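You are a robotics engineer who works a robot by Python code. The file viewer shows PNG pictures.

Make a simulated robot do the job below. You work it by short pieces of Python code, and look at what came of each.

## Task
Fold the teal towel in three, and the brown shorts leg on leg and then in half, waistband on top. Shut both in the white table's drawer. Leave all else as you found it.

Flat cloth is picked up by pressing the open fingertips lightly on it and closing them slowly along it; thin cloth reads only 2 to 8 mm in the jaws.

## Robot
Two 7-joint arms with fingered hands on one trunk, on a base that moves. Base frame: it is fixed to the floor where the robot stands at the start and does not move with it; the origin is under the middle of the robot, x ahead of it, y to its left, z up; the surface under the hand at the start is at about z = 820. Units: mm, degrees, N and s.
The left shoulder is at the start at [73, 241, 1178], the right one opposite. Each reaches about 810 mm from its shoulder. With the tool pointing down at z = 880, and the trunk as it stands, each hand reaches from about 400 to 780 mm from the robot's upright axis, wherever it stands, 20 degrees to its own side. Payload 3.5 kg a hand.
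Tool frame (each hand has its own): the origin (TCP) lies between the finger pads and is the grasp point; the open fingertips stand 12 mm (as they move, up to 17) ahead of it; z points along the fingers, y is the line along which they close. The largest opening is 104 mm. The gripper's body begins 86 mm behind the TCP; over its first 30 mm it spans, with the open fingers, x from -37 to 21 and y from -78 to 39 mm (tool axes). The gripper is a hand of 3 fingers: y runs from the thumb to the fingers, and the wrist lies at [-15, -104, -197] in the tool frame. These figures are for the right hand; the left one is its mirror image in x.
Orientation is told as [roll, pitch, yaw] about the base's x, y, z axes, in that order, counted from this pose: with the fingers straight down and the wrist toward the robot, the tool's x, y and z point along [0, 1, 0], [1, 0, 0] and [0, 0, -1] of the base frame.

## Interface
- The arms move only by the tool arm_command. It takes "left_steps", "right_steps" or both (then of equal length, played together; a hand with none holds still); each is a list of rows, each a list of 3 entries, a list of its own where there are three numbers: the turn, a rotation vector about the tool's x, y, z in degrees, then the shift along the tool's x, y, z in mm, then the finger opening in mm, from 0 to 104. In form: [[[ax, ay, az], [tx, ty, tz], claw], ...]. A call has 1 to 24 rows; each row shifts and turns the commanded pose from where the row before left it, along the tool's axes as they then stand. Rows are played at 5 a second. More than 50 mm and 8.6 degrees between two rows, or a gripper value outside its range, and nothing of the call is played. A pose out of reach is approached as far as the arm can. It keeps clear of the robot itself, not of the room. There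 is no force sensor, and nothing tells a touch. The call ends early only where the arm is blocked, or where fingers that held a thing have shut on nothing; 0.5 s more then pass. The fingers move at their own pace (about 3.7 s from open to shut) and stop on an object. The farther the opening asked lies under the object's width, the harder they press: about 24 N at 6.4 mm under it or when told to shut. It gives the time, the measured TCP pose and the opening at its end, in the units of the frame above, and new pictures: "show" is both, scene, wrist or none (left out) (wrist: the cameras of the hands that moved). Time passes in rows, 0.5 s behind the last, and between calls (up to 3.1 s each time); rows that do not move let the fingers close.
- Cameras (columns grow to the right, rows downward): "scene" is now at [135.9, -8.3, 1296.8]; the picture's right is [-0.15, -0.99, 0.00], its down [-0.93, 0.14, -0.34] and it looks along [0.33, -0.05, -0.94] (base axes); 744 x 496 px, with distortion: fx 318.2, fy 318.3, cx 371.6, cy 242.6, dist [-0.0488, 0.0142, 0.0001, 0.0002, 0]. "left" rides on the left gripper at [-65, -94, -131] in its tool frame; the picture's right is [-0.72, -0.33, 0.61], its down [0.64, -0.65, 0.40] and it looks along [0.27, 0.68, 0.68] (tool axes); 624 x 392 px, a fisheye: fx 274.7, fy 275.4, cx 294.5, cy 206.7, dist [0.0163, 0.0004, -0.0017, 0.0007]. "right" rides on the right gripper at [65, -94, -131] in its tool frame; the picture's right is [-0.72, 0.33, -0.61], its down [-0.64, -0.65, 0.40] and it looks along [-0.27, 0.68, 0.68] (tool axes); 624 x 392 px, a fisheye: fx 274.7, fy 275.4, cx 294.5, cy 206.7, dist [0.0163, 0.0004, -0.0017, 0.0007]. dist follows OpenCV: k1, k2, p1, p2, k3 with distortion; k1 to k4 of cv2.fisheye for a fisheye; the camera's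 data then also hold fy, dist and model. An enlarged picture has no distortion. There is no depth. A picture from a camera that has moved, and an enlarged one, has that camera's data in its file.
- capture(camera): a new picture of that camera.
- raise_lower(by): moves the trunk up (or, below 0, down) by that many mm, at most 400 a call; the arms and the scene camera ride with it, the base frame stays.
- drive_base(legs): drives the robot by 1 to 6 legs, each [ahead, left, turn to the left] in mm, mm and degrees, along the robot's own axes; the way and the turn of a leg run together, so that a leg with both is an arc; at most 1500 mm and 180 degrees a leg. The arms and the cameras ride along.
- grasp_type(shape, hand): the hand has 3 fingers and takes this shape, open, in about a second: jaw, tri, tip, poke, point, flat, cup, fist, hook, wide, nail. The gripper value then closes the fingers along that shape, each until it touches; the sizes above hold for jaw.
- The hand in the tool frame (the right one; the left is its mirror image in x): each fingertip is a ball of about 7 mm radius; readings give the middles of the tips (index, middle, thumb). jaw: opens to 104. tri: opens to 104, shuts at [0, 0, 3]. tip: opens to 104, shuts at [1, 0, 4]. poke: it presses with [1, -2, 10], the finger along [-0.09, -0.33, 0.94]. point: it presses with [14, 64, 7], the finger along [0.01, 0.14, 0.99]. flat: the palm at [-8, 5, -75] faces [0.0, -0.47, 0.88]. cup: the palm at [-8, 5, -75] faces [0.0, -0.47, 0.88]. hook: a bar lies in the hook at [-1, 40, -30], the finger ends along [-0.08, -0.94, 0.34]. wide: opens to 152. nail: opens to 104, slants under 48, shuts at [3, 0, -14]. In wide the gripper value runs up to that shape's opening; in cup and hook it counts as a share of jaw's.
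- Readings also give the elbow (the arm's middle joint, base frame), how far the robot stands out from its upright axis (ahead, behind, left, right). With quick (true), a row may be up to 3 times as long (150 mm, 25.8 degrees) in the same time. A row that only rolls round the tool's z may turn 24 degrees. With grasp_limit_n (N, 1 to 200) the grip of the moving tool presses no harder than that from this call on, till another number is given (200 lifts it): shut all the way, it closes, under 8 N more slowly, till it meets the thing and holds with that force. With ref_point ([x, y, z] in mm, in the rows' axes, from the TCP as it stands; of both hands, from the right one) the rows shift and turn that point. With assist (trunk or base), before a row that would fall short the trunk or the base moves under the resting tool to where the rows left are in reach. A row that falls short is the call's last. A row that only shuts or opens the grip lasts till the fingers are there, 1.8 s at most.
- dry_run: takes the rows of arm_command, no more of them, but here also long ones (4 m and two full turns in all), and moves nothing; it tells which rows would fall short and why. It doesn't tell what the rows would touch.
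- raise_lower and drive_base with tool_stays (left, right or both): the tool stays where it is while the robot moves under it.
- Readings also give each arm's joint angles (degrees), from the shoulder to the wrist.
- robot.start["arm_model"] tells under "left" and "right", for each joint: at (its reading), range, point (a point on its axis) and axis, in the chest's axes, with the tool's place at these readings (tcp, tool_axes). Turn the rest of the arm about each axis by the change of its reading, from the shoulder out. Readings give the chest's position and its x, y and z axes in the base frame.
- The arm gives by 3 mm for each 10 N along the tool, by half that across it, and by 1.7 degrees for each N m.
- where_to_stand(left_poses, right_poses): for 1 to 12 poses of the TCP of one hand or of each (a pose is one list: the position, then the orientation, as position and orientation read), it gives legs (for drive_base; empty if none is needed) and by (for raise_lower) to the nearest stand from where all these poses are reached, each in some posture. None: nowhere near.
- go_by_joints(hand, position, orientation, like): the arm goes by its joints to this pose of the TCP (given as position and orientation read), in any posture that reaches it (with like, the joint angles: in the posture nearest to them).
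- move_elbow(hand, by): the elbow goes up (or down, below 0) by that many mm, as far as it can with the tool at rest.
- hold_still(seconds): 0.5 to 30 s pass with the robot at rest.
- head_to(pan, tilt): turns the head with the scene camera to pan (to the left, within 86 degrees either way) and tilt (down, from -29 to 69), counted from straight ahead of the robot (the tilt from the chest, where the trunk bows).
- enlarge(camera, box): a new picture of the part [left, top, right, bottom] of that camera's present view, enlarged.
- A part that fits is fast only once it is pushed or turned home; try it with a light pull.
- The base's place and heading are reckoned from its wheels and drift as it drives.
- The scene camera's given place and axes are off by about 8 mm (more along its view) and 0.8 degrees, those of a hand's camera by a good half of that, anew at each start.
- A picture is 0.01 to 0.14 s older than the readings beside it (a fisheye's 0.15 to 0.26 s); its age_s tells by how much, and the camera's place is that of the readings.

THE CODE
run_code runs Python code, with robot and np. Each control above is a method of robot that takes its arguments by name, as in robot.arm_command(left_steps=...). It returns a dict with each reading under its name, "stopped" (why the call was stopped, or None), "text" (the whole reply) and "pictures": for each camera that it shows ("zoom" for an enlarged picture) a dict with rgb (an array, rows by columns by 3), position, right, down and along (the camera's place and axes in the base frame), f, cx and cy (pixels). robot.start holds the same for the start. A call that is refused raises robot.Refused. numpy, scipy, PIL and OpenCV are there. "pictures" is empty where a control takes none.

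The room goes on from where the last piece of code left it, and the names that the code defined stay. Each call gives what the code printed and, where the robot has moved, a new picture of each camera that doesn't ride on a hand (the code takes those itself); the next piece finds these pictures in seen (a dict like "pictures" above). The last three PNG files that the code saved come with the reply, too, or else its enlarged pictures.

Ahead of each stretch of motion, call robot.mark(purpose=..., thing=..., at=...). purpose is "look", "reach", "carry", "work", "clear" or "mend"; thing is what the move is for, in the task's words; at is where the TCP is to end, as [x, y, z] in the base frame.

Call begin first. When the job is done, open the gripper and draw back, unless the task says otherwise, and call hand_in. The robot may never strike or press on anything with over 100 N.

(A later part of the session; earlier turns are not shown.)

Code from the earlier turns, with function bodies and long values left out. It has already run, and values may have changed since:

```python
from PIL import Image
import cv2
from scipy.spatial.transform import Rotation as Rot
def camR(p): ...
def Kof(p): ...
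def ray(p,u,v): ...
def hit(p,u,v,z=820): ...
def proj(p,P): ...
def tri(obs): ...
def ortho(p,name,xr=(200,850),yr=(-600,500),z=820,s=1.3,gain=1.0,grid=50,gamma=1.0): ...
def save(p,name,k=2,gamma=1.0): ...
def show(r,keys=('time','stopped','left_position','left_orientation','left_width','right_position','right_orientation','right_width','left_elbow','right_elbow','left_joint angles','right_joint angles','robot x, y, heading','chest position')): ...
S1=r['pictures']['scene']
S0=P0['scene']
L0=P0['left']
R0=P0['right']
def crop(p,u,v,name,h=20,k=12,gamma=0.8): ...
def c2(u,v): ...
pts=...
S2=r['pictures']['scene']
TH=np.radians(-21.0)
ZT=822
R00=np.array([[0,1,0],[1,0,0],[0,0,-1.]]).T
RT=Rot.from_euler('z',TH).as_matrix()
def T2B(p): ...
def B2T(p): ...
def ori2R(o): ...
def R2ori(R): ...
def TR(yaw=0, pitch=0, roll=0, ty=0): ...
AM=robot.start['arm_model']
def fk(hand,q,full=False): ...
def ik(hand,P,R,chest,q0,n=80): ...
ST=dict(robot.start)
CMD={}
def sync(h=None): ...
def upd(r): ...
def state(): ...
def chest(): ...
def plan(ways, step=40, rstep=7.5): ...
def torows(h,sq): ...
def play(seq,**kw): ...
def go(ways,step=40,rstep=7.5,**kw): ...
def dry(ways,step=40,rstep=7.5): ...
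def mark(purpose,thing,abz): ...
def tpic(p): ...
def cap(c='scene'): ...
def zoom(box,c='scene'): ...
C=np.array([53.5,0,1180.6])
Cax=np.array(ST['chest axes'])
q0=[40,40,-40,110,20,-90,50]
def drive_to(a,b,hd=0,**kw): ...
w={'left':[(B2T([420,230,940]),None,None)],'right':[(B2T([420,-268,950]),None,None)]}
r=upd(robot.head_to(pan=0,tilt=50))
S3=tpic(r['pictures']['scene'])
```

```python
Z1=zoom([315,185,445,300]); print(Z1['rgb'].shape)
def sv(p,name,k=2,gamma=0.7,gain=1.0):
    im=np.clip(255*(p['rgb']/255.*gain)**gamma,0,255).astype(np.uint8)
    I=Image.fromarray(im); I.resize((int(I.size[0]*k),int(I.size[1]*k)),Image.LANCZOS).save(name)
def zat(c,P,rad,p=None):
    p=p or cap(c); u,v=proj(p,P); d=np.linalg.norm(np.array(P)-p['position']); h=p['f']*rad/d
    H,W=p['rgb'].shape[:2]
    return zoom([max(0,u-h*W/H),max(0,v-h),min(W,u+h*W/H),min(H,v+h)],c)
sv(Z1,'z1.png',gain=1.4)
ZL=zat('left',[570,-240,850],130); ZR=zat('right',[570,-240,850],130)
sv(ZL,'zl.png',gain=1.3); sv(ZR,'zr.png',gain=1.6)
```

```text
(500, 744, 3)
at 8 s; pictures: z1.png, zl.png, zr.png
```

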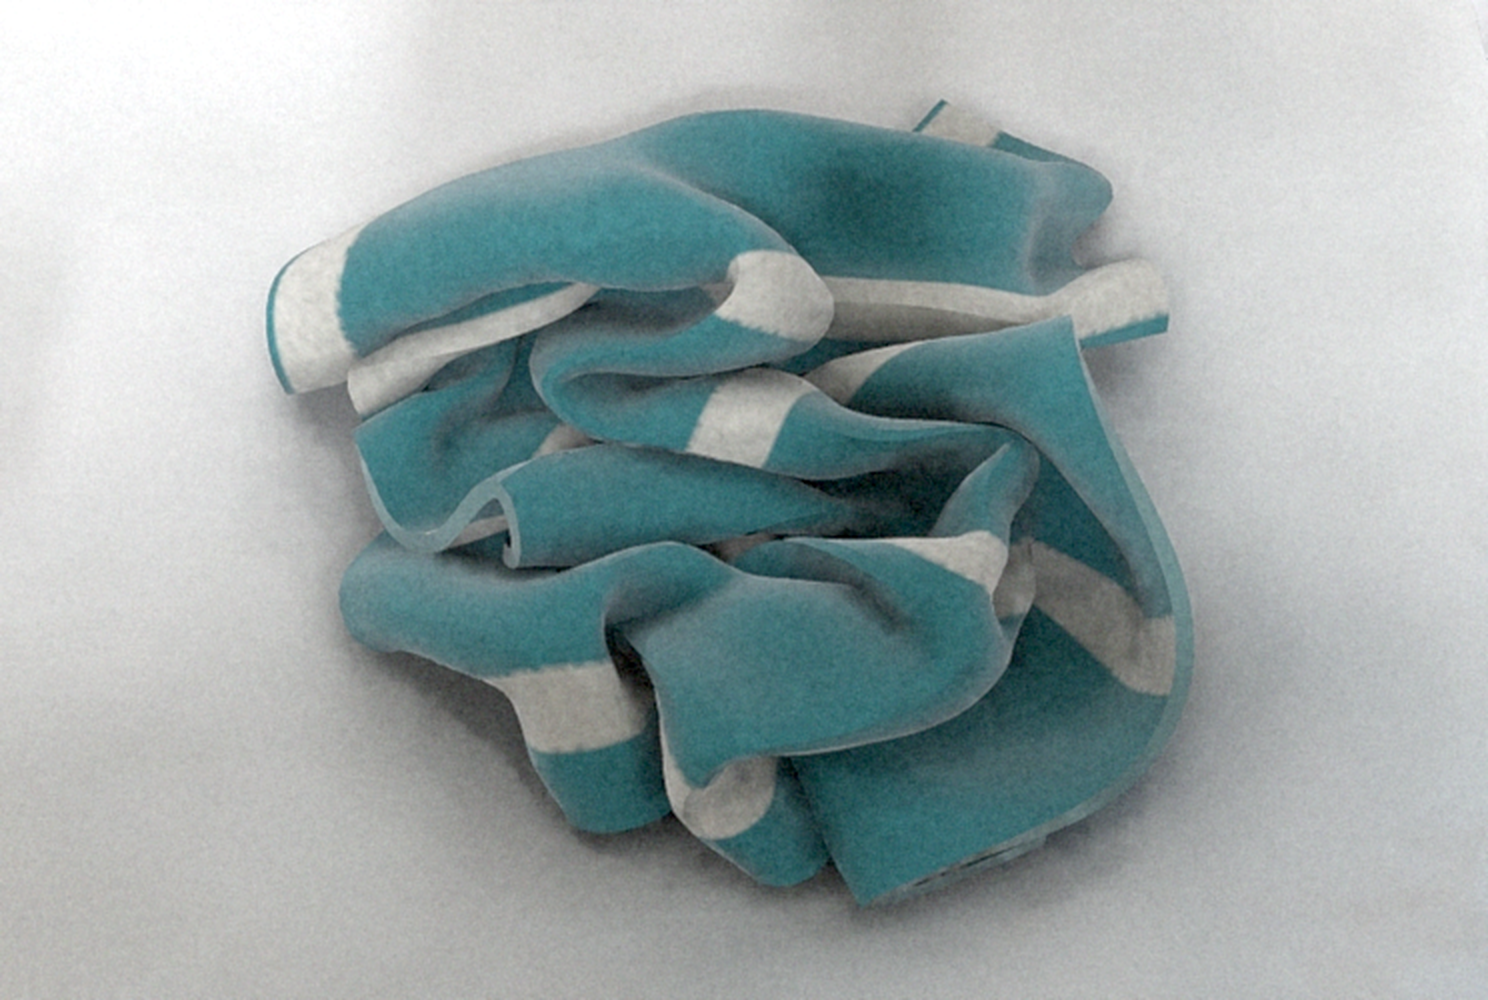

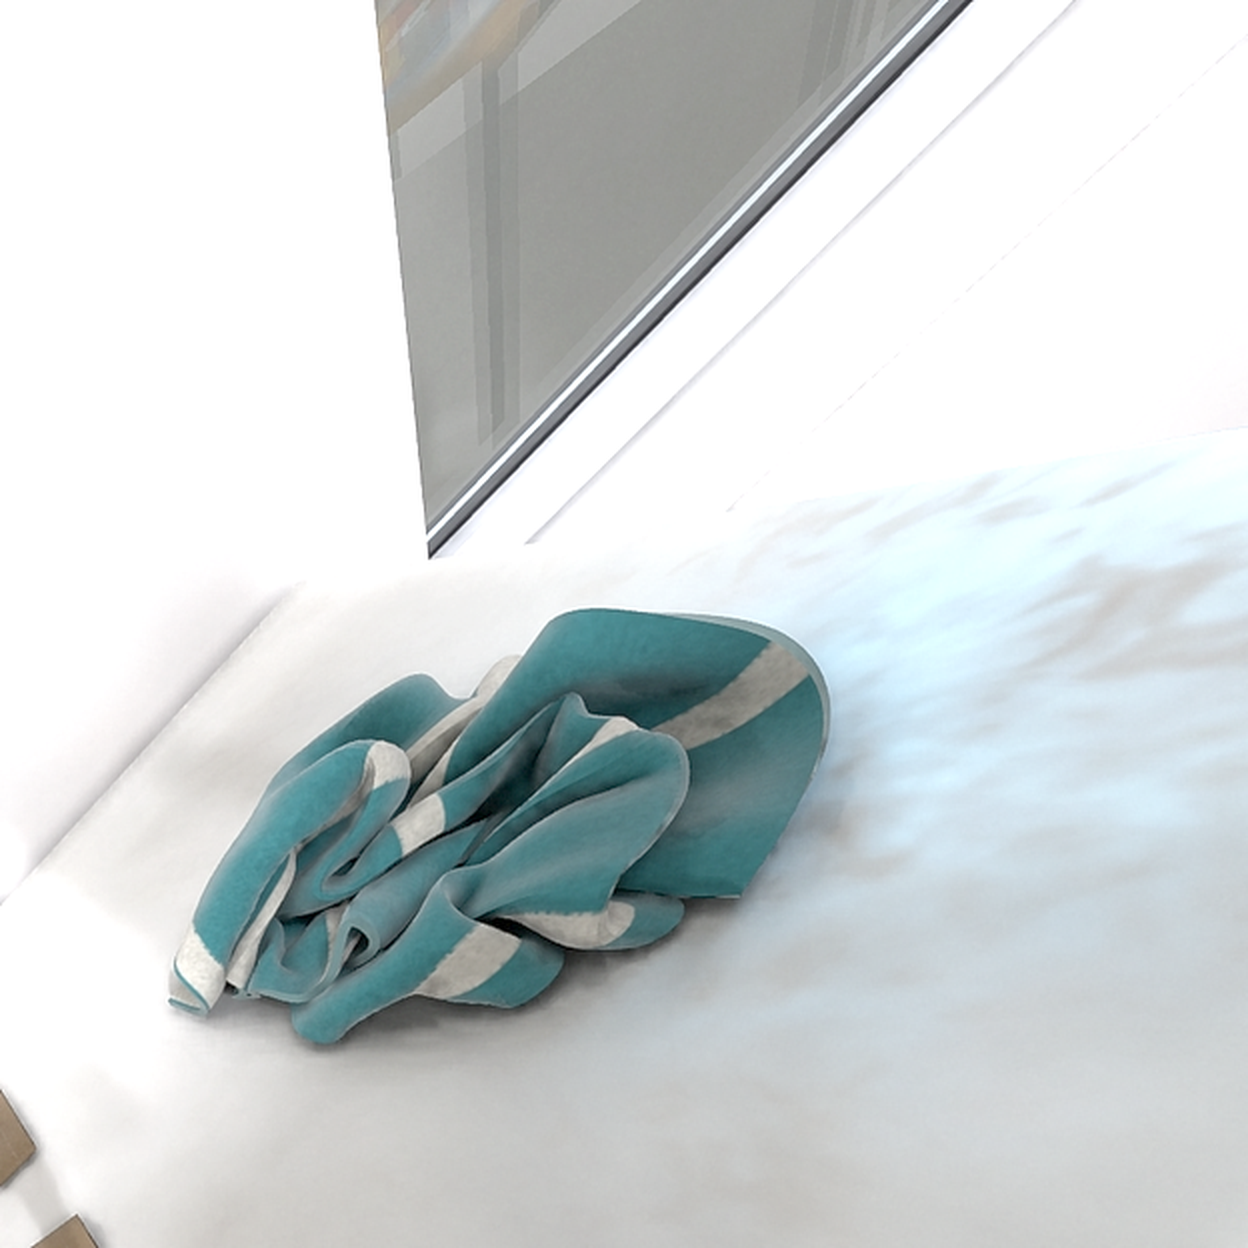

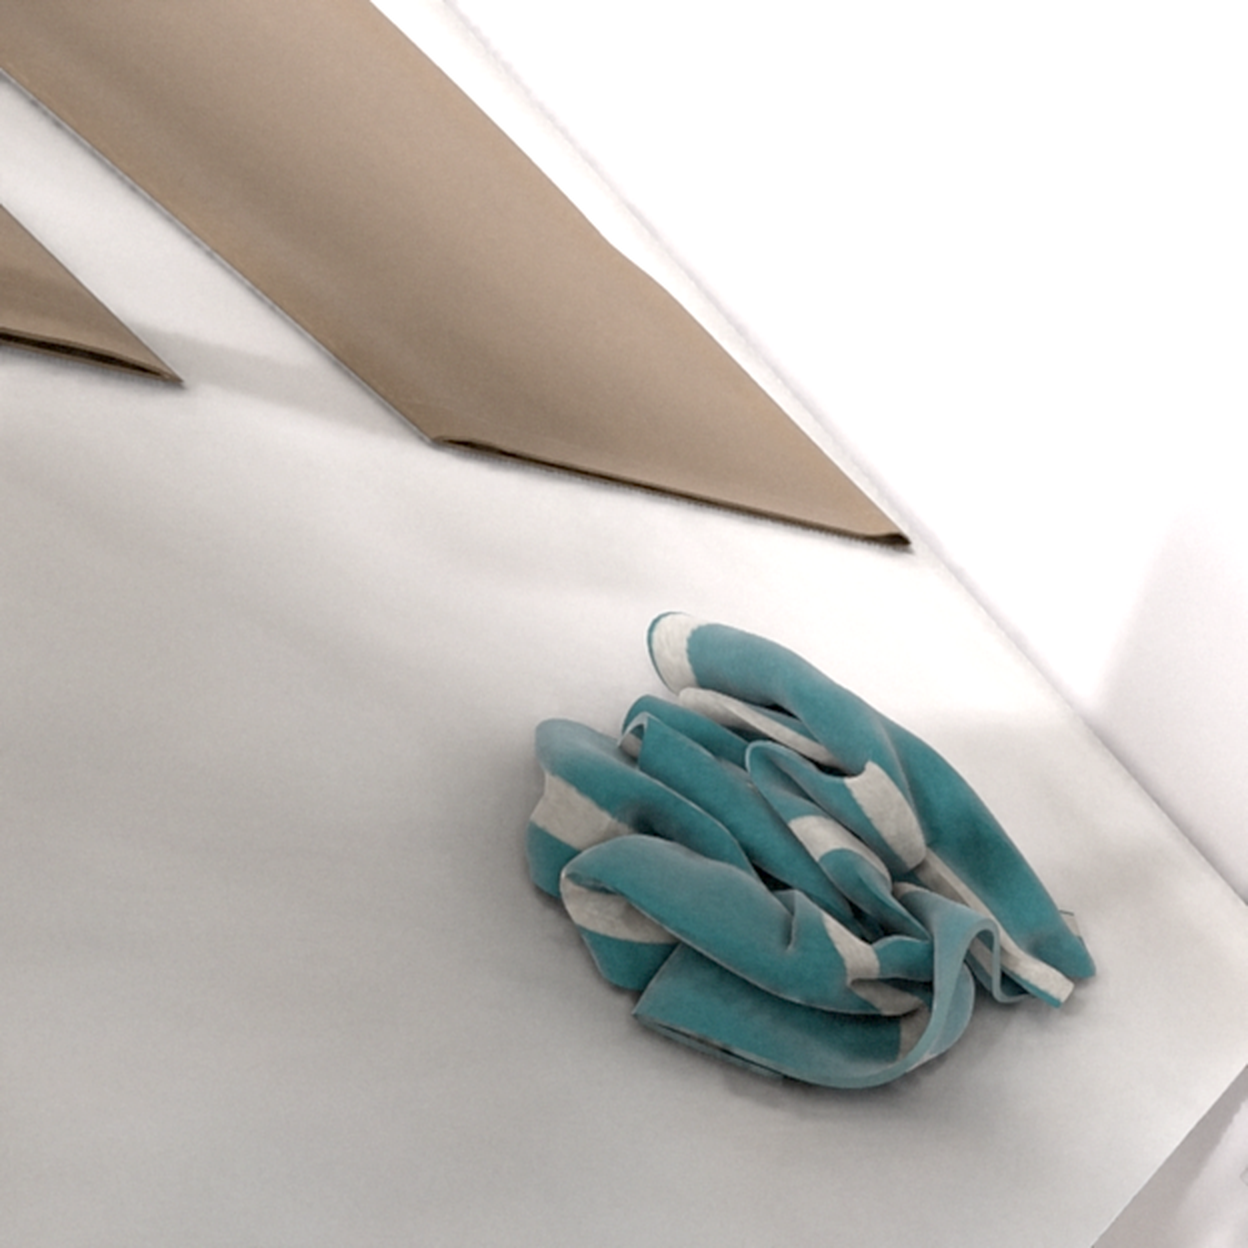

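```python
def hstack(ps,name,k=1.0,gains=None,gamma=0.7):
    ims=[]
    for i,p in enumerate(ps):
        g=gains[i] if gains else 1
        im=np.clip(255*(p['rgb']/255.*g)**gamma,0,255).astype(np.uint8)
        ims.append(cv2.resize(im,None,fx=k,fy=k,interpolation=cv2.INTER_CUBIC))
    H=max(i.shape[0] for i in ims)
    Image.fromarray(np.hstack([np.pad(i,((0,H-i.shape[0]),(0,0),(0,0))) for i in ims])).save(name)
X,res=tri([(Z1,*c2(944,100)),(ZR,*c2(1075,912))]); print('far right corner',X,res)
X2,res=tri([(Z1,*c2(291,393)),(ZL,*c2(207,1010)),(ZR,*c2(672,692))]); print('left',X2,res)
X3,res=tri([(Z1,*c2(864,905)),(ZL,*c2(742,897)),(ZR,*c2(635,1015))]); print('near',X3,res)
X4,res=tri([(Z1,*c2(1168,330)),(ZR,*c2(1060,1006))]); print('r',X4,res)
X5,res=tri([(Z1,*c2(1072,318)),(ZL,*c2(570,612)),(ZR,*c2(990,920))]); print('top',X5,res)
A=zat('left',X2,35); B=zat('right',X,35); C_=zat('right',X3+[10,-25,0],45); D=zat('scene',X2,40)
sv(A,'a.png',k=1.5,gain=1.1); sv(B,'b.png',k=1.5,gain=1.4); hstack([C_,D],'c.png',k=1.3,gains=[1.6,1.4])
```

```text
far right corner [ 692.3 -294.3  834.3] [1.8 1.8]
left [ 584.6 -133.4  833.7] [4.8 3.6 1.4]
near [ 444.1 -262.8  831.6] [5.7 4.9 0.8]
r [ 600.8 -341.5  843. ] [2. 2.]
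top [ 556.7 -310.9  886.7] [6.4 6.1 0.5]
at 8 s; pictures: a.png, b.png, c.png
```

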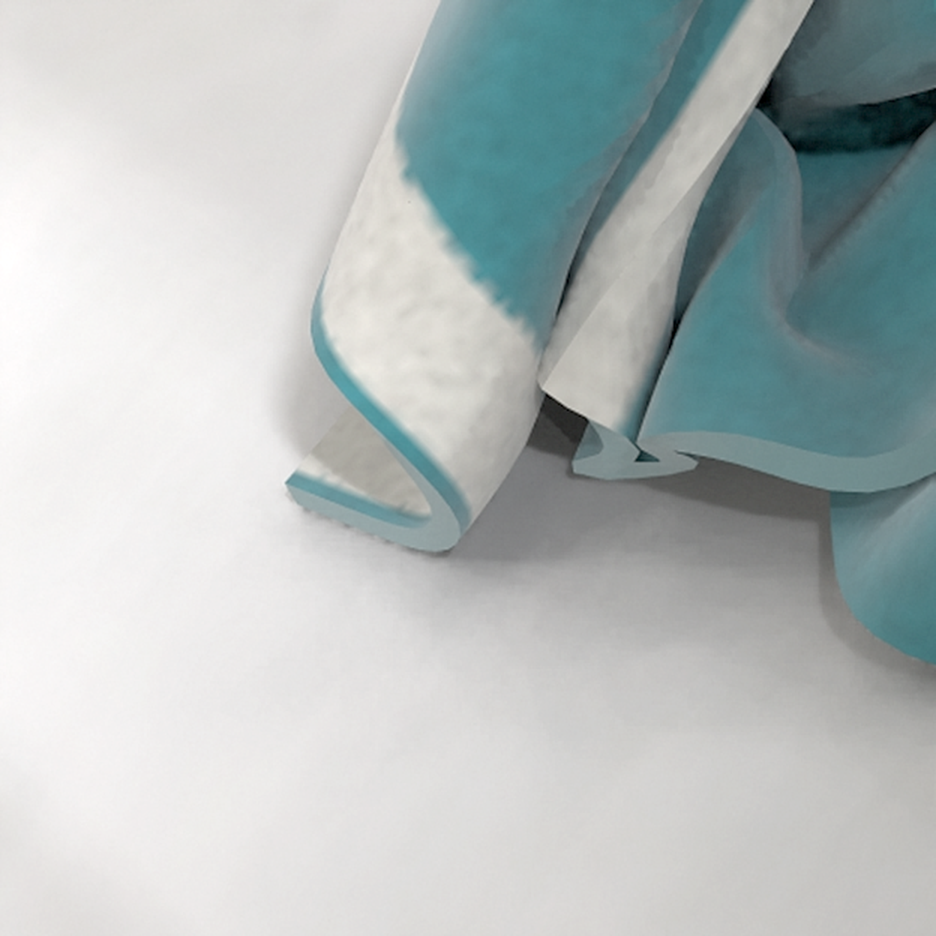

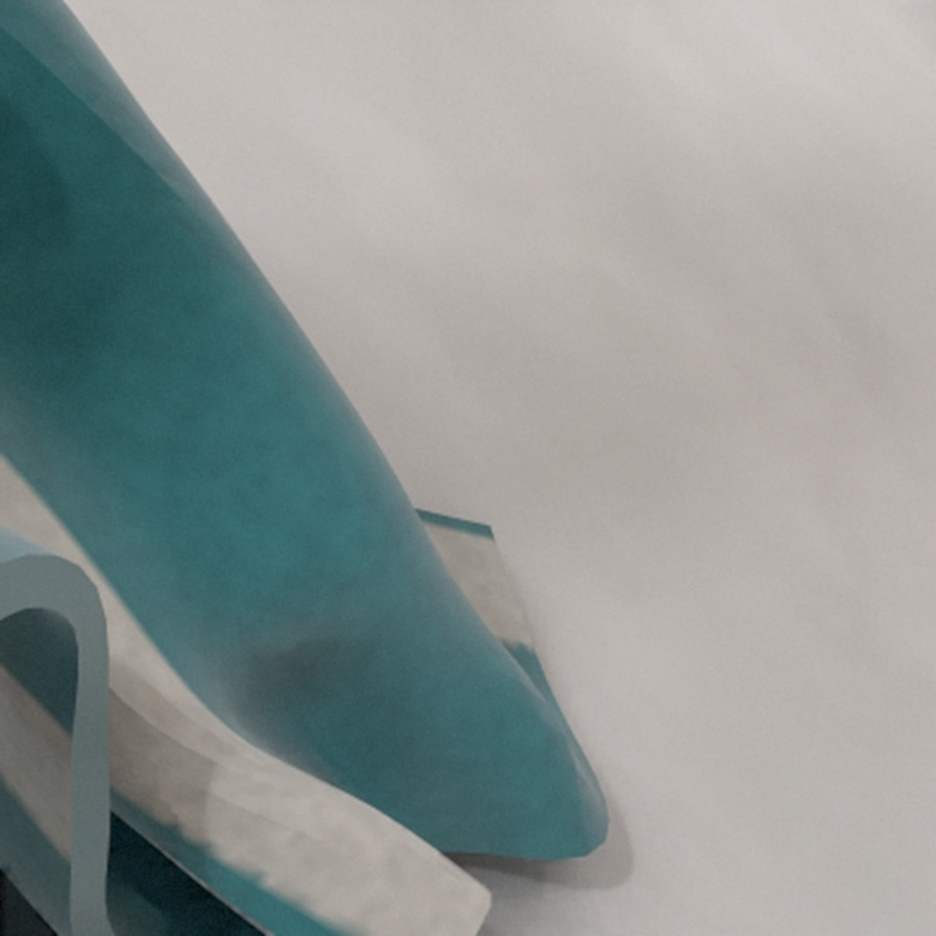

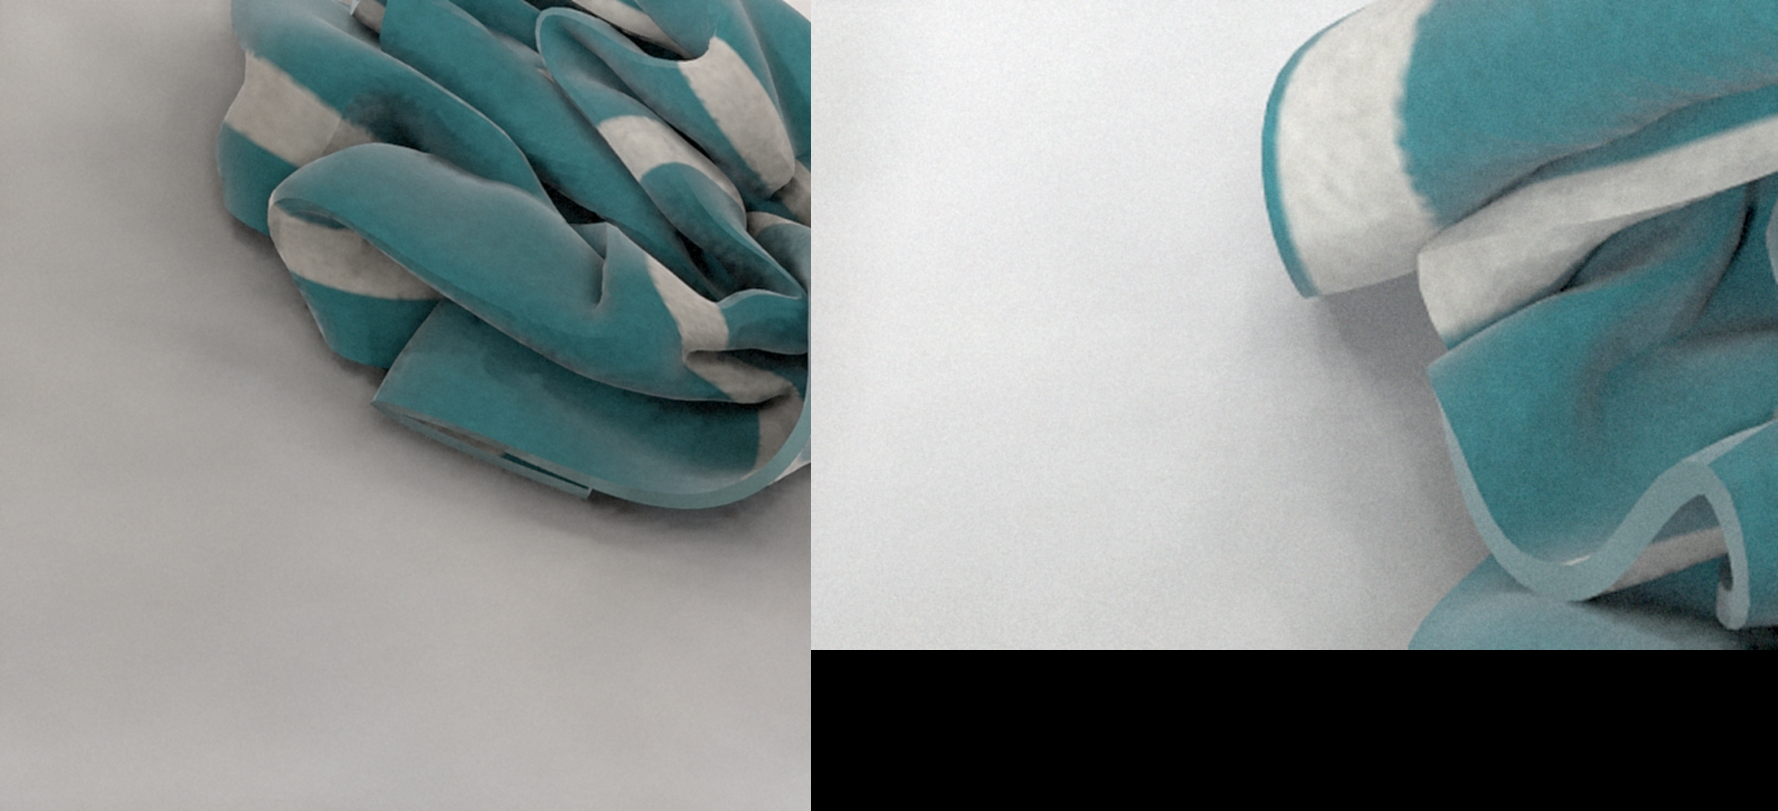

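```python
w={'left':[([590,-115,935],TR(8),76),([603,-138,905],TR(10),70)],'right':[([660,-315,945],TR(5),60),([682,-298,910],TR(8),50)]}
dry(w)
mark('reach','teal towel',[603,-138,838])
r=go(w); state(); print(ST['left_fingertips'],ST['right_fingertips'])
L1=cap('left');R1=cap('right');S4=cap('scene')
A=zat('left',[605,-140,845],75); B=zat('right',[680,-298,840],75)
sv(A,'a.png',k=1.6,gain=1.1); sv(B,'b.png',k=1.6,gain=1.4)
```

```text
10 rows: every row is in reach
left fingertips at the last pose, as now bent (base frame): [[569.0, -362.0, 902.0], [574.0, -345.0, 901.0], [456.0, -333.0, 903.0]]
right fingertips at the last pose, as now bent (base frame): [[588.0, -530.0, 907.0], [585.0, -546.0, 906.0], [473.0, -509.0, 908.0]]
t 10.5 stopped None
left abz [ 602.8 -138.6  904.9] rpy [-0.   0.1 10.1] w 68.7 | cmd [ 603. -138.  905.] 70.0 | q [81.7, 19.3, -79.3, 82.8, 38.5, -81.3, 73.4] elb [ 340.7   89.  1097. ]
right abz [ 681.7 -298.2  910.2] rpy [-0.1 -0.1  8. ] w 44.2 | cmd [ 682. -298.  910.] 50.0 | q [70.8, 1.9, -40.2, 53.9, 22.4, -71.1, 24.0] elb [ 337.  -456.6 1056. ]
base [ -12.7 -221.1] 0.3000000000000007 chest [  38.7 -225.1 1180.3] [0.9244, -0.3513, -0.1488] trunk [-274.0, 480.0]
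[[-6.8, 42.2, 3.6], [10.4, 40.9, 3.9], [-0.4, -39.1, 3.1]] [[5.8, 26.7, 3.2], [-11.5, 30.4, 3.6], [1.2, -27.2, 1.9]]
at 11 s; pictures: scene, a.png, b.png
```

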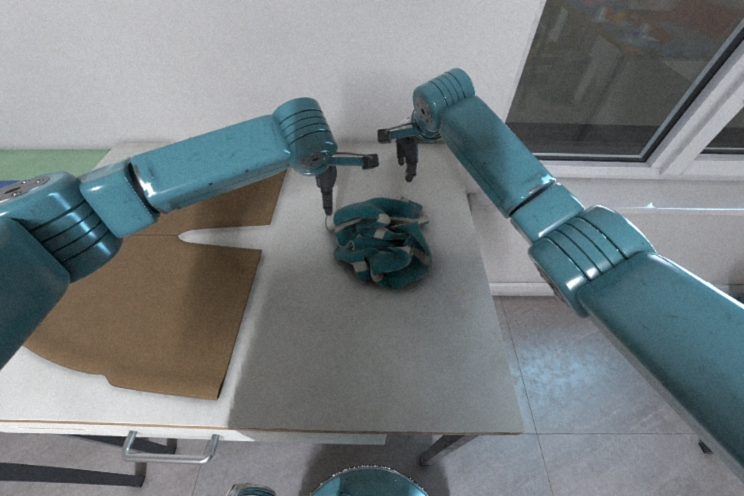

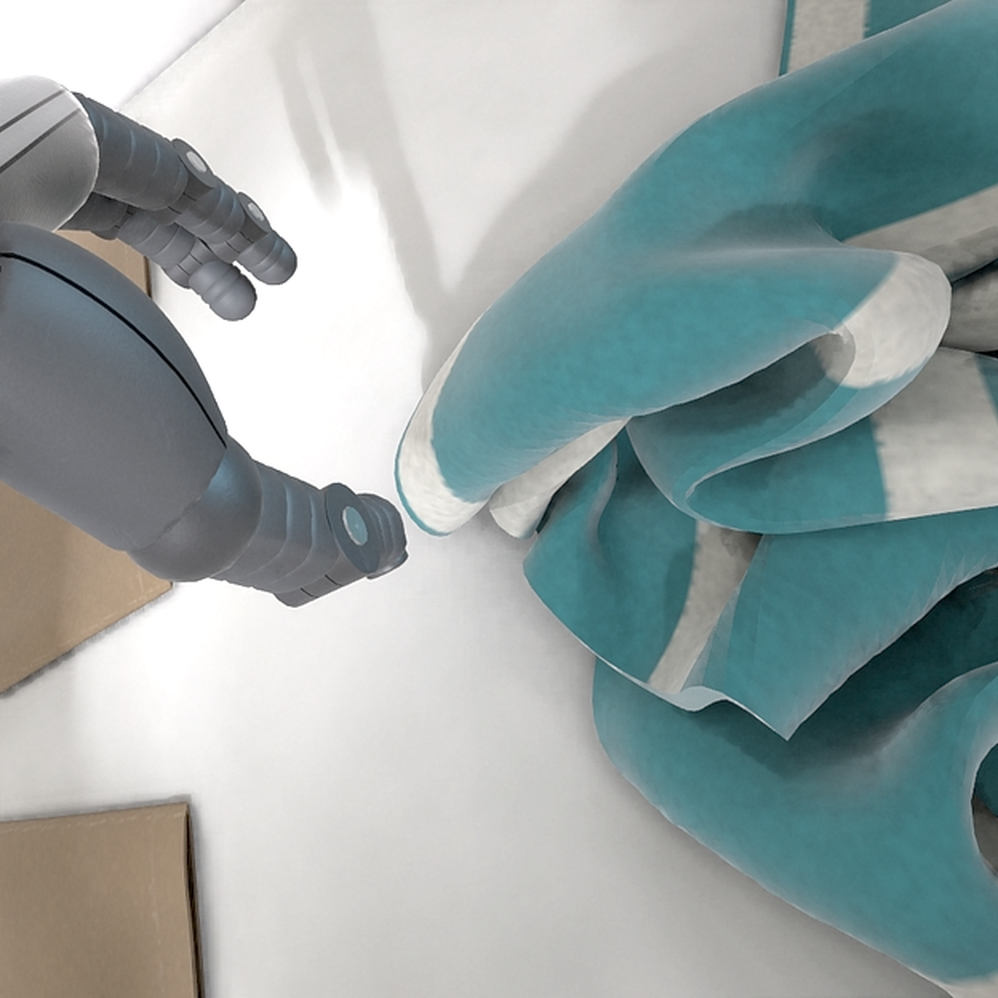

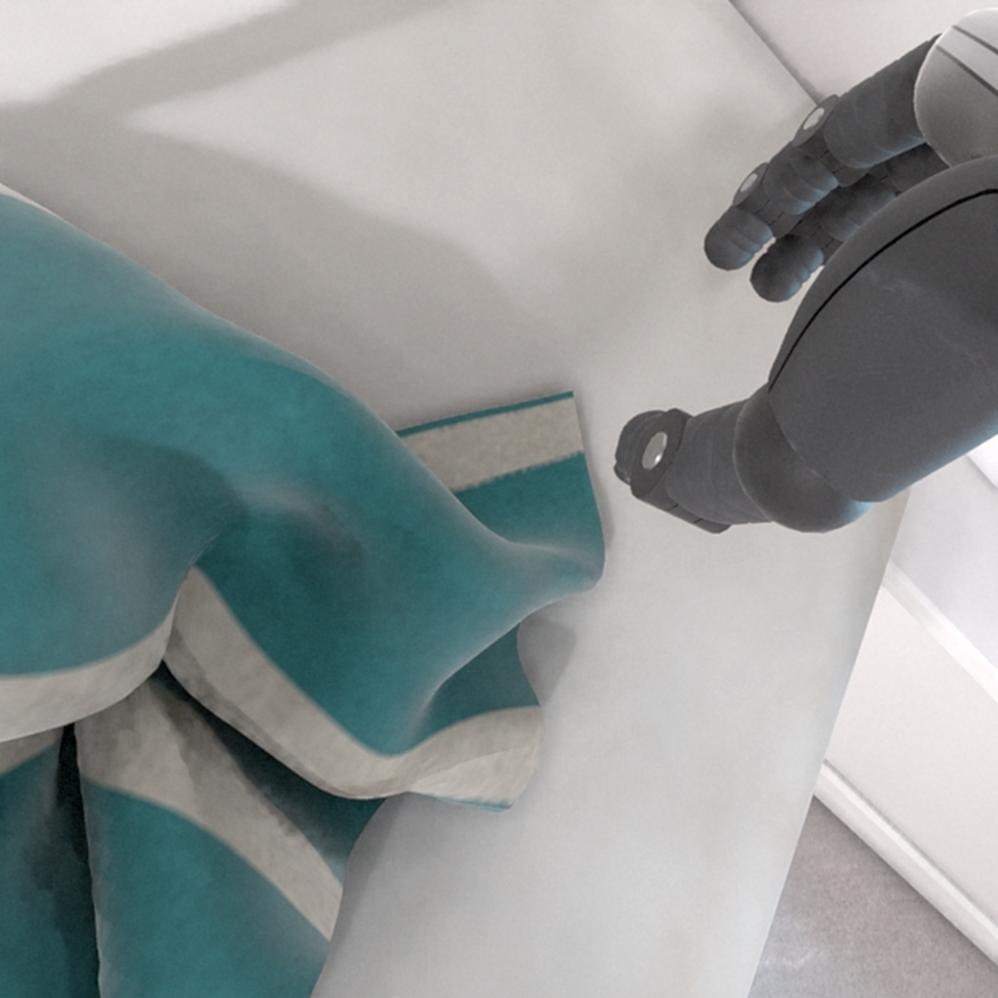

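```python
def tips(h,st=None):
    st=st or ST
    return np.array([B2T(np.array(st[h+'_position'])+ori2R(st[h+'_orientation'])@np.array(t)) for t in st[h+'_fingertips']])
def ck(u,v,k): return (u+0.5)/k-0.5,(v+0.5)/k-0.5
print(proj(A,tips('left'))*1.6, proj(B,tips('right'))*1.6)
A1,B1=A,B; ST1=dict(ST)
print('corner R',tri([(B1,*ck(573,392,1.6)),(ZR,*c2(1075,912))]),tri([(B1,*ck(573,392,1.6)),(Z1,*c2(944,100))]), hit(B1,*ck(573,392,1.6),z=826))
print('edge', hit(B1,*ck(400,432,1.6),z=826),hit(B1,*ck(605,560,1.6),z=826),hit(B1,*ck(584,452,1.6),z=826))
print('r', tri([(B1,*ck(513,807,1.6)),(ZR,*c2(1060,1006))]), tri([(B1,*ck(513,807,1.6)),(Z1,*c2(1168,330))]))
print('shorts near inner',hit(A1,*ck(188,802,1.6),z=826),hit(S3,261,250.5,z=826))
print('left curl',tri([(A1,*ck(438,535,1.6)),(Z1,*c2(291,393))]),tri([(A1,*ck(438,535,1.6)),(ZL,*c2(207,1010))]))
Z2=zoom([310,140,440,240]); sv(Z2,'z.png',gain=1.3); print(proj(Z2,tips('left'))*2,proj(Z2,tips('right'))*2)
ortho(R1,'o.png',xr=(560,760),yr=(-380,-100),z=826,s=4,gamma=0.7,gain=1.3,grid=20)
```

```text
[[280.7 258.5]
 [240.4 299.7]
 [378.8 535.9]] [[739.4 265.5]
 [788.  295.5]
 [675.8 452.2]]
corner R (array([ 688.8, -292.4,  832.8]), array([2.3, 2.3])) (array([ 681.1, -290.7,  845.6]), array([2.8, 2.8])) [ 690.5 -291.9  826. ]
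edge [ 646.9 -261.1  826. ] [ 658.5 -332.6  826. ] [ 678.5 -307.   826. ]
r (array([ 599.2, -340.3,  841.2]), array([0.8, 0.8])) (array([ 598.8, -339.4,  846.5]), array([2.1, 2.1]))
shorts near inner [536.3  -8.5 826. ] [542.7  -2.2 826. ]
left curl (array([ 574.5, -136.2,  852.1]), array([0.2, 0.2])) (array([ 577.5, -130.9,  837.2]), array([2., 2.]))
[[289.1 479.6]
 [204.9 494.5]
 [292.9 761.9]] [[1015.6  270.9]
 [1090.9  255.2]
 [1090.7  424.9]]
at 11 s; pictures: z.png, o.png
```

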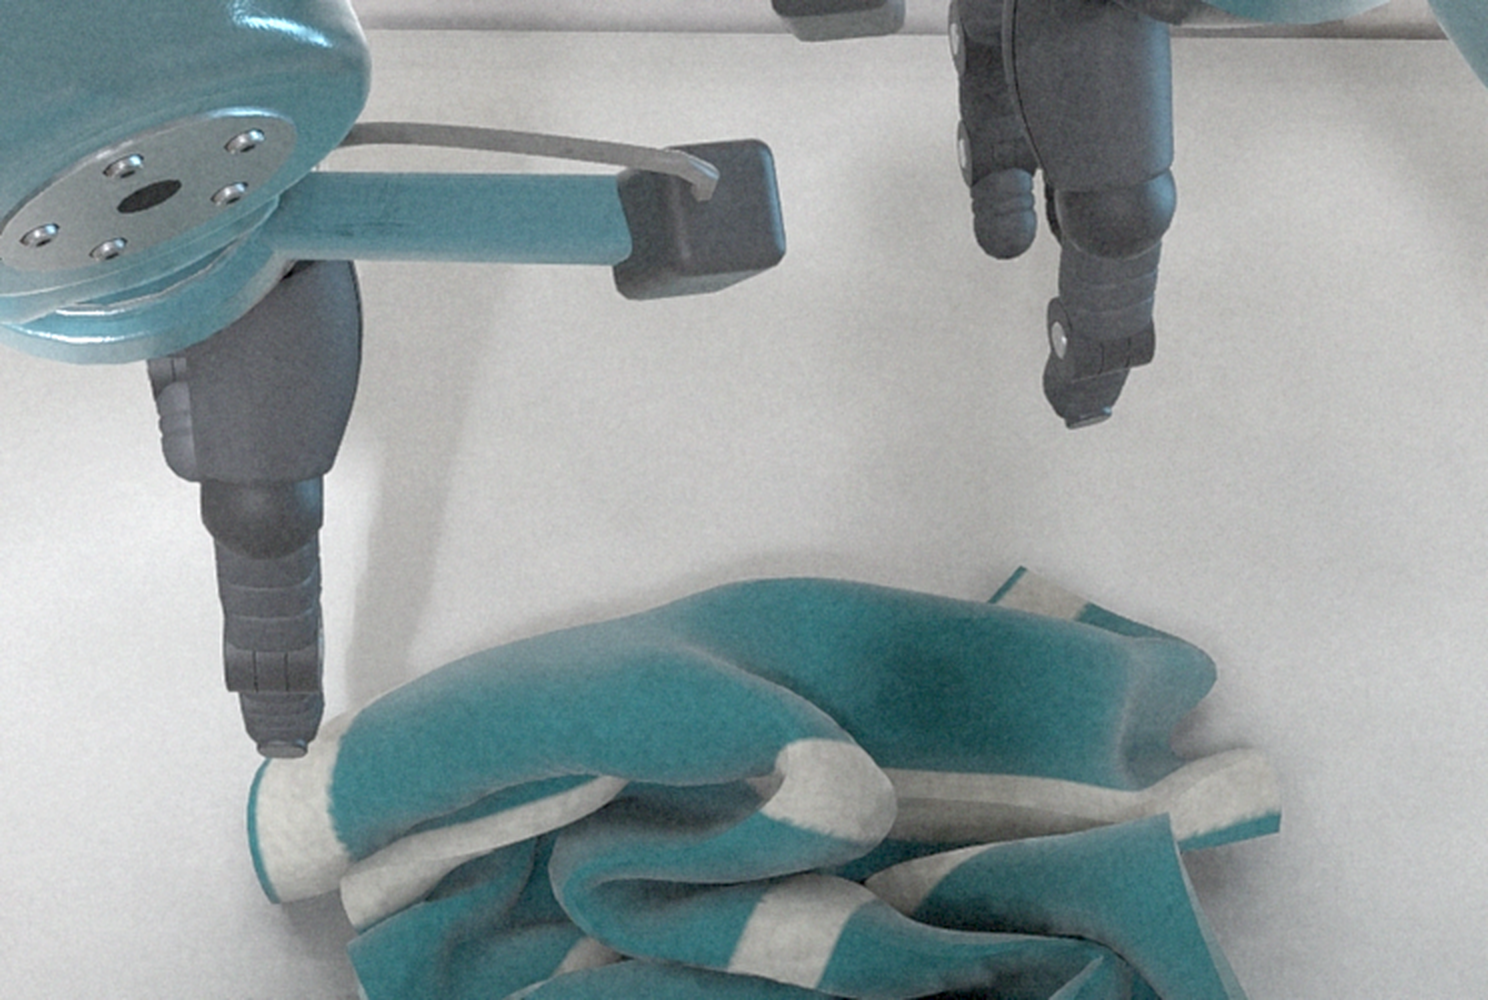

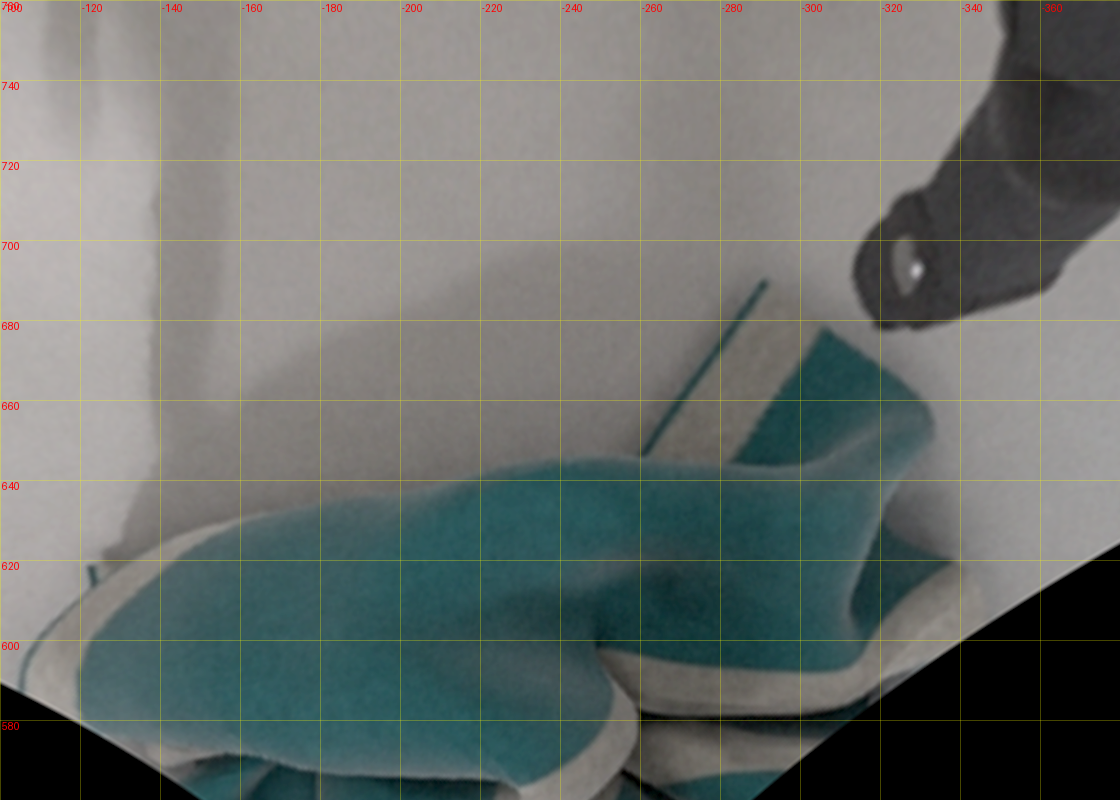

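```python
from scipy.optimize import least_squares
CAMT={'left':np.array([[-0.72,-0.33,0.61],[0.64,-0.65,0.40],[0.27,0.68,0.68]]),'right':np.array([[-0.72,0.33,-0.61],[-0.64,-0.65,0.40],[-0.27,0.68,0.68]])}
def tag(p,c,par=None):
    p['cam']=c; p['par']=camR(p) if par is None else par; return p
def parof(h,rpy): return CAMT[h]@ori2R(rpy).T
S0t,S1t,S2t=[tag(tpic(p),'scene') for p in (S0,S1,S2)]; L0t=tag(tpic(L0),'left'); R0t=tag(tpic(R0),'right')
for p in (S3,Z1,Z2,D): tag(p,'scene')
tag(ZL,'left',parof('left',[0,0,.2])); tag(ZR,'right',parof('right',[0,.1,.1])); tag(A1,'left',camR(L1)); tag(B1,'right',camR(R1)); tag(L1,'left'); tag(R1,'right')
CAL={'scene':np.zeros(6),'left':np.zeros(6),'right':np.zeros(6)}
def corr(p,cal=None):
    x=(cal or CAL)[p['cam']]; Rp=p['par']; q=dict(p)
    q['position']=p['position']+Rp.T@x[3:]; M=Rot.from_rotvec(Rp.T@np.radians(x[:3])).as_matrix()
    for k in('right','down','along'): q[k]=M@p[k]
    q['raw']=p
    return q
def remap_obs(o): return [({id(S0):S0t,id(S1):S1t,id(L0):L0t,id(R0):R0t}[id(p)],u,v) for p,u,v in o]
FEAT=[(remap_obs(o),1.0) for k,o in pts.items()]
FEAT+=[([(Z1,*c2(944,100)),(ZR,*c2(1075,912)),(B1,*ck(573,392,1.6))],2),
([(Z1,*c2(864,905)),(ZL,*c2(742,897)),(ZR,*c2(635,1015))],1.5),
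([(Z1,*c2(1168,330)),(ZR,*c2(1060,1006)),(B1,*ck(513,807,1.6))],1.5),
([(S3,261,250.5),(A1,*ck(188,802,1.6)),(ZR,*c2(183,383))],1),
([(S3,292,148),(ZR,*c2(911,543))],1),
([(Z1,*c2(350,440)),(A1,*ck(524,566,1.6))],0.5)]
tl,tr=tips('left',ST1),tips('right',ST1)
KNOWN=[(A1,*ck(270,257,1.6),tl[0]),(A1,*ck(229,294,1.6),tl[1]),(B1,*ck(731,245,1.6),tr[0]),(B1,*ck(775,275,1.6),tr[1]),(Z2,*c2(1004,229),tr[0]),(Z2,*c2(1084,392),tr[2]),(Z2,*c2(282,718),tl[2])]
def bundle():
    def f(x):
        cal={'scene':x[:6],'left':x[6:12],'right':x[12:]}; e=[]
        for o,w in FEAT:
            oc=[(corr(p,cal),u,v) for p,u,v in o]; X,_=tri(oc)
            for p,u,v in oc: e+=list(w*np.cross(X-p['position'],ray(p,u,v))/1.5)
        for p,u,v,X in KNOWN:
            p=corr(p,cal); e+=list(np.cross(X-p['position'],ray(p,u,v))/1.5)
        e+=list(x/np.array([.5,.5,.5,4,4,6]+[.3,.3,.3,2.5,2.5,3.5]*2))
        return np.array(e)
    s=least_squares(f,np.zeros(18),loss='soft_l1'); x=s.x
    CAL.update({'scene':x[:6],'left':x[6:12],'right':x[12:]}); print(CAL,s.cost)
    for o,w in FEAT: print(tri([(corr(p),u,v) for p,u,v in o]))
    print([round(np.linalg.norm(np.cross(X-corr(p)['position'],ray(corr(p),u,v))),1) for p,u,v,X in KNOWN])
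bundle()
def cap(c='scene'): return corr(tag(tpic(robot.capture(camera=c)['pictures'][c]),c))
def zoom(box,c='scene'):
    par=camR(tpic(robot.capture(camera=c)['pictures'][c]))
    return corr(tag(tpic(robot.enlarge(camera=c,box=[int(v) for v in box])['pictures']['zoom']),c,par))
print('left curl',tri([(corr(A1),*ck(438,535,1.6)),(corr(Z1),*c2(291,393)),(corr(ZL),*c2(207,1010))]))
print('left corner',hit(corr(ZL),*c2(168,1000),z=826),hit(corr(R1),*proj(R1,[618,-123,826]),z=826))
```

```text
{'scene': array([-0.4,  0.1, -0.1,  1.6,  5.1, -5.2]), 'left': array([-0.1,  0.1, -0.2,  1.8,  0.2,  1.4]), 'right': array([-0.2, -0.1, -0.5,  2.6,  4.4,  2.7])} 13.36511535646444
(array([533. ,  -4.4, 821.5]), array([0.4, 0.7, 0.3, 0.3]))
(array([606.4,  -5.3, 819.3]), array([0.6, 0.2, 0.7]))
(array([884.9,  -6.5, 826.8]), array([1. , 0.8, 0.3]))
(array([569. , 183.9, 821.2]), array([1.5, 1.3, 2.4, 0.1]))
(array([765.9, 473. , 829.3]), array([1. , 1. , 0.1]))
(array([ 689.2, -298.2,  827.2]), array([0.2, 1. , 0.8]))
(array([ 443.2, -266.7,  823.7]), array([0.8, 0.6, 0.2]))
(array([ 598.5, -346.7,  836.4]), array([1.1, 0.4, 1.1]))
(array([536.8,  -2.1, 816.4]), array([0.6, 0.7, 0.3]))
(array([884.7,  -9. , 825. ]), array([0.4, 0.4]))
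(array([ 563.7, -151.1,  833.3]), array([0., 0.]))
[np.float64(1.0), np.float64(1.8), np.float64(0.6), np.float64(1.6), np.float64(0.4), np.float64(2.1), np.float64(0.8)]
left curl (array([ 578.1, -133.3,  834.3]), array([3. , 2.7, 1.1]))
left corner [ 617.4 -127.4  826. ] [ 616.5 -131.4  826. ]
at 11 s; pictures: none, as the robot has not moved
```

```python
ZT=820
mark('reach','teal towel',[602,-139,831])
w={'left':[([602,-139,865],TR(0),58),([602,-139,840],None,None,2),([602,-139,831],None,None,2)],'right':[([680,-299,865],TR(8),36),([676,-299,840],None,None,2),([674,-299,830],None,None,2)]}
r=go(w); state(); print(ST['left_fingertips'],ST['right_fingertips'])
def handpics(PL=None,PR=None,rad=70,gl=1.1,gr=1.4,name='h.png'):
    global HL,HR
    HL=zat('left',B2T(ST['left_position']) if PL is None else PL,rad); HR=zat('right',B2T(ST['right_position']) if PR is None else PR,rad)
    hstack([HL,HR],name,k=1.25,gains=[gl,gr])
handpics(rad=55)
```

```text
t 12.2 stopped None
left abz [ 601.9 -139.5  832.2] rpy [0. 0. 0.] w 58.1 | cmd [ 602. -139.  831.] 58.0 | q [75.5, 20.4, -83.0, 78.7, 35.4, -66.7, 66.5] elb [ 327.8   94.8 1066. ]
right abz [ 674.  -298.8  832.9] rpy [ 0.  -0.3  8. ] w 36.7 | cmd [ 674. -299.  830.] 36.0 | q [64.4, 1.2, -41.5, 49.3, 19.4, -61.2, 24.7] elb [ 321.3 -451.9 1026. ]
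base [ -12.7 -221.1] 0.3000000000000007 chest [  38.2 -225.2 1180.5] [0.9244, -0.3514, -0.1482] trunk [-274.0, 480.0]
[[-6.5, 35.7, 4.3], [11.2, 35.8, 4.2], [0.1, -36.3, 2.7]] [[6.0, 25.0, 3.5], [-11.2, 24.1, 3.6], [-0.2, -25.3, 2.2]]
at 12 s; pictures: scene, h.png
```

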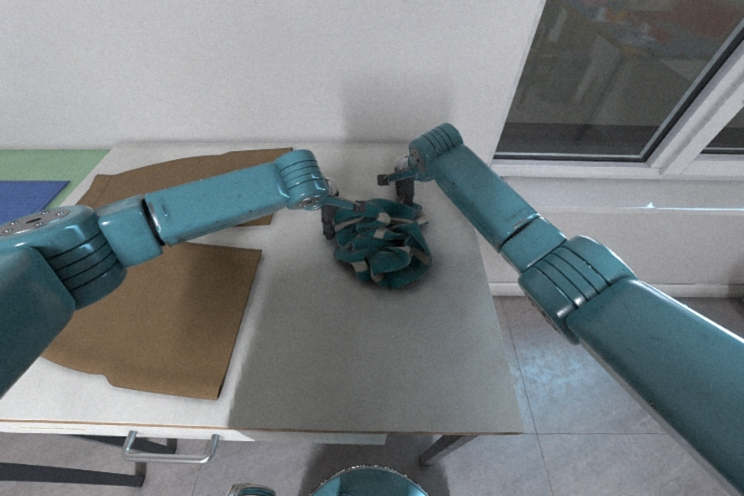

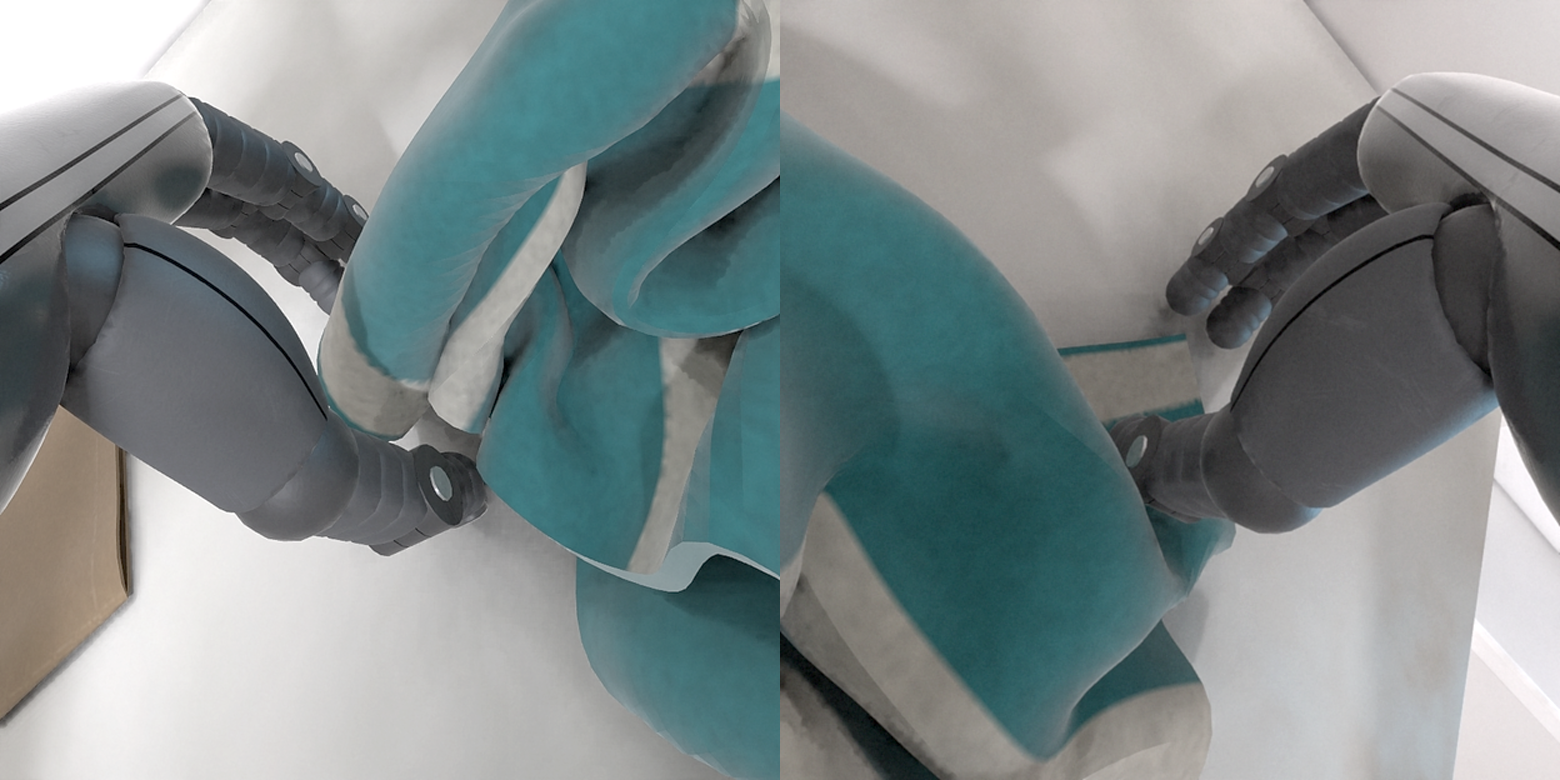

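```python
w={'left':[([603,-139,831.5],None,0,10),(None,None,0,3)],'right':[([671,-299,830.5],None,0,10),(None,None,0,3)]}
r=go(w); state(); print(ST['left_fingertips'],ST['right_fingertips'])
handpics(rad=45)
```

```text
t 16.9 stopped None
left abz [ 602.5 -139.   831.7] rpy [0.1 0.1 0.1] w 6.5 | cmd [ 603.  -139.   831.5] 0.0 | q [75.5, 20.4, -83.0, 78.5, 35.5, -66.7, 66.4] elb [ 327.8   94.8 1066. ]
right abz [ 670.8 -299.3  830.9] rpy [ 0.  -0.2  8. ] w 2.7 | cmd [ 671.  -299.   830.5] 0.0 | q [63.6, 1.8, -41.6, 51.0, 19.1, -61.8, 25.2] elb [ 319.2 -454.8 1022. ]
base [ -12.7 -221.1] 0.3000000000000007 chest [  38.5 -225.  1180.4] [0.9244, -0.3513, -0.1486] trunk [-274.0, 480.0]
[[-7.2, 10.9, 2.9], [10.7, 6.9, 1.9], [-2.1, -5.5, 0.4]] [[1.2, 9.1, 3.0], [-11.2, 1.5, 0.6], [-0.8, 2.1, -0.3]]
at 17 s; pictures: scene, h.png
```

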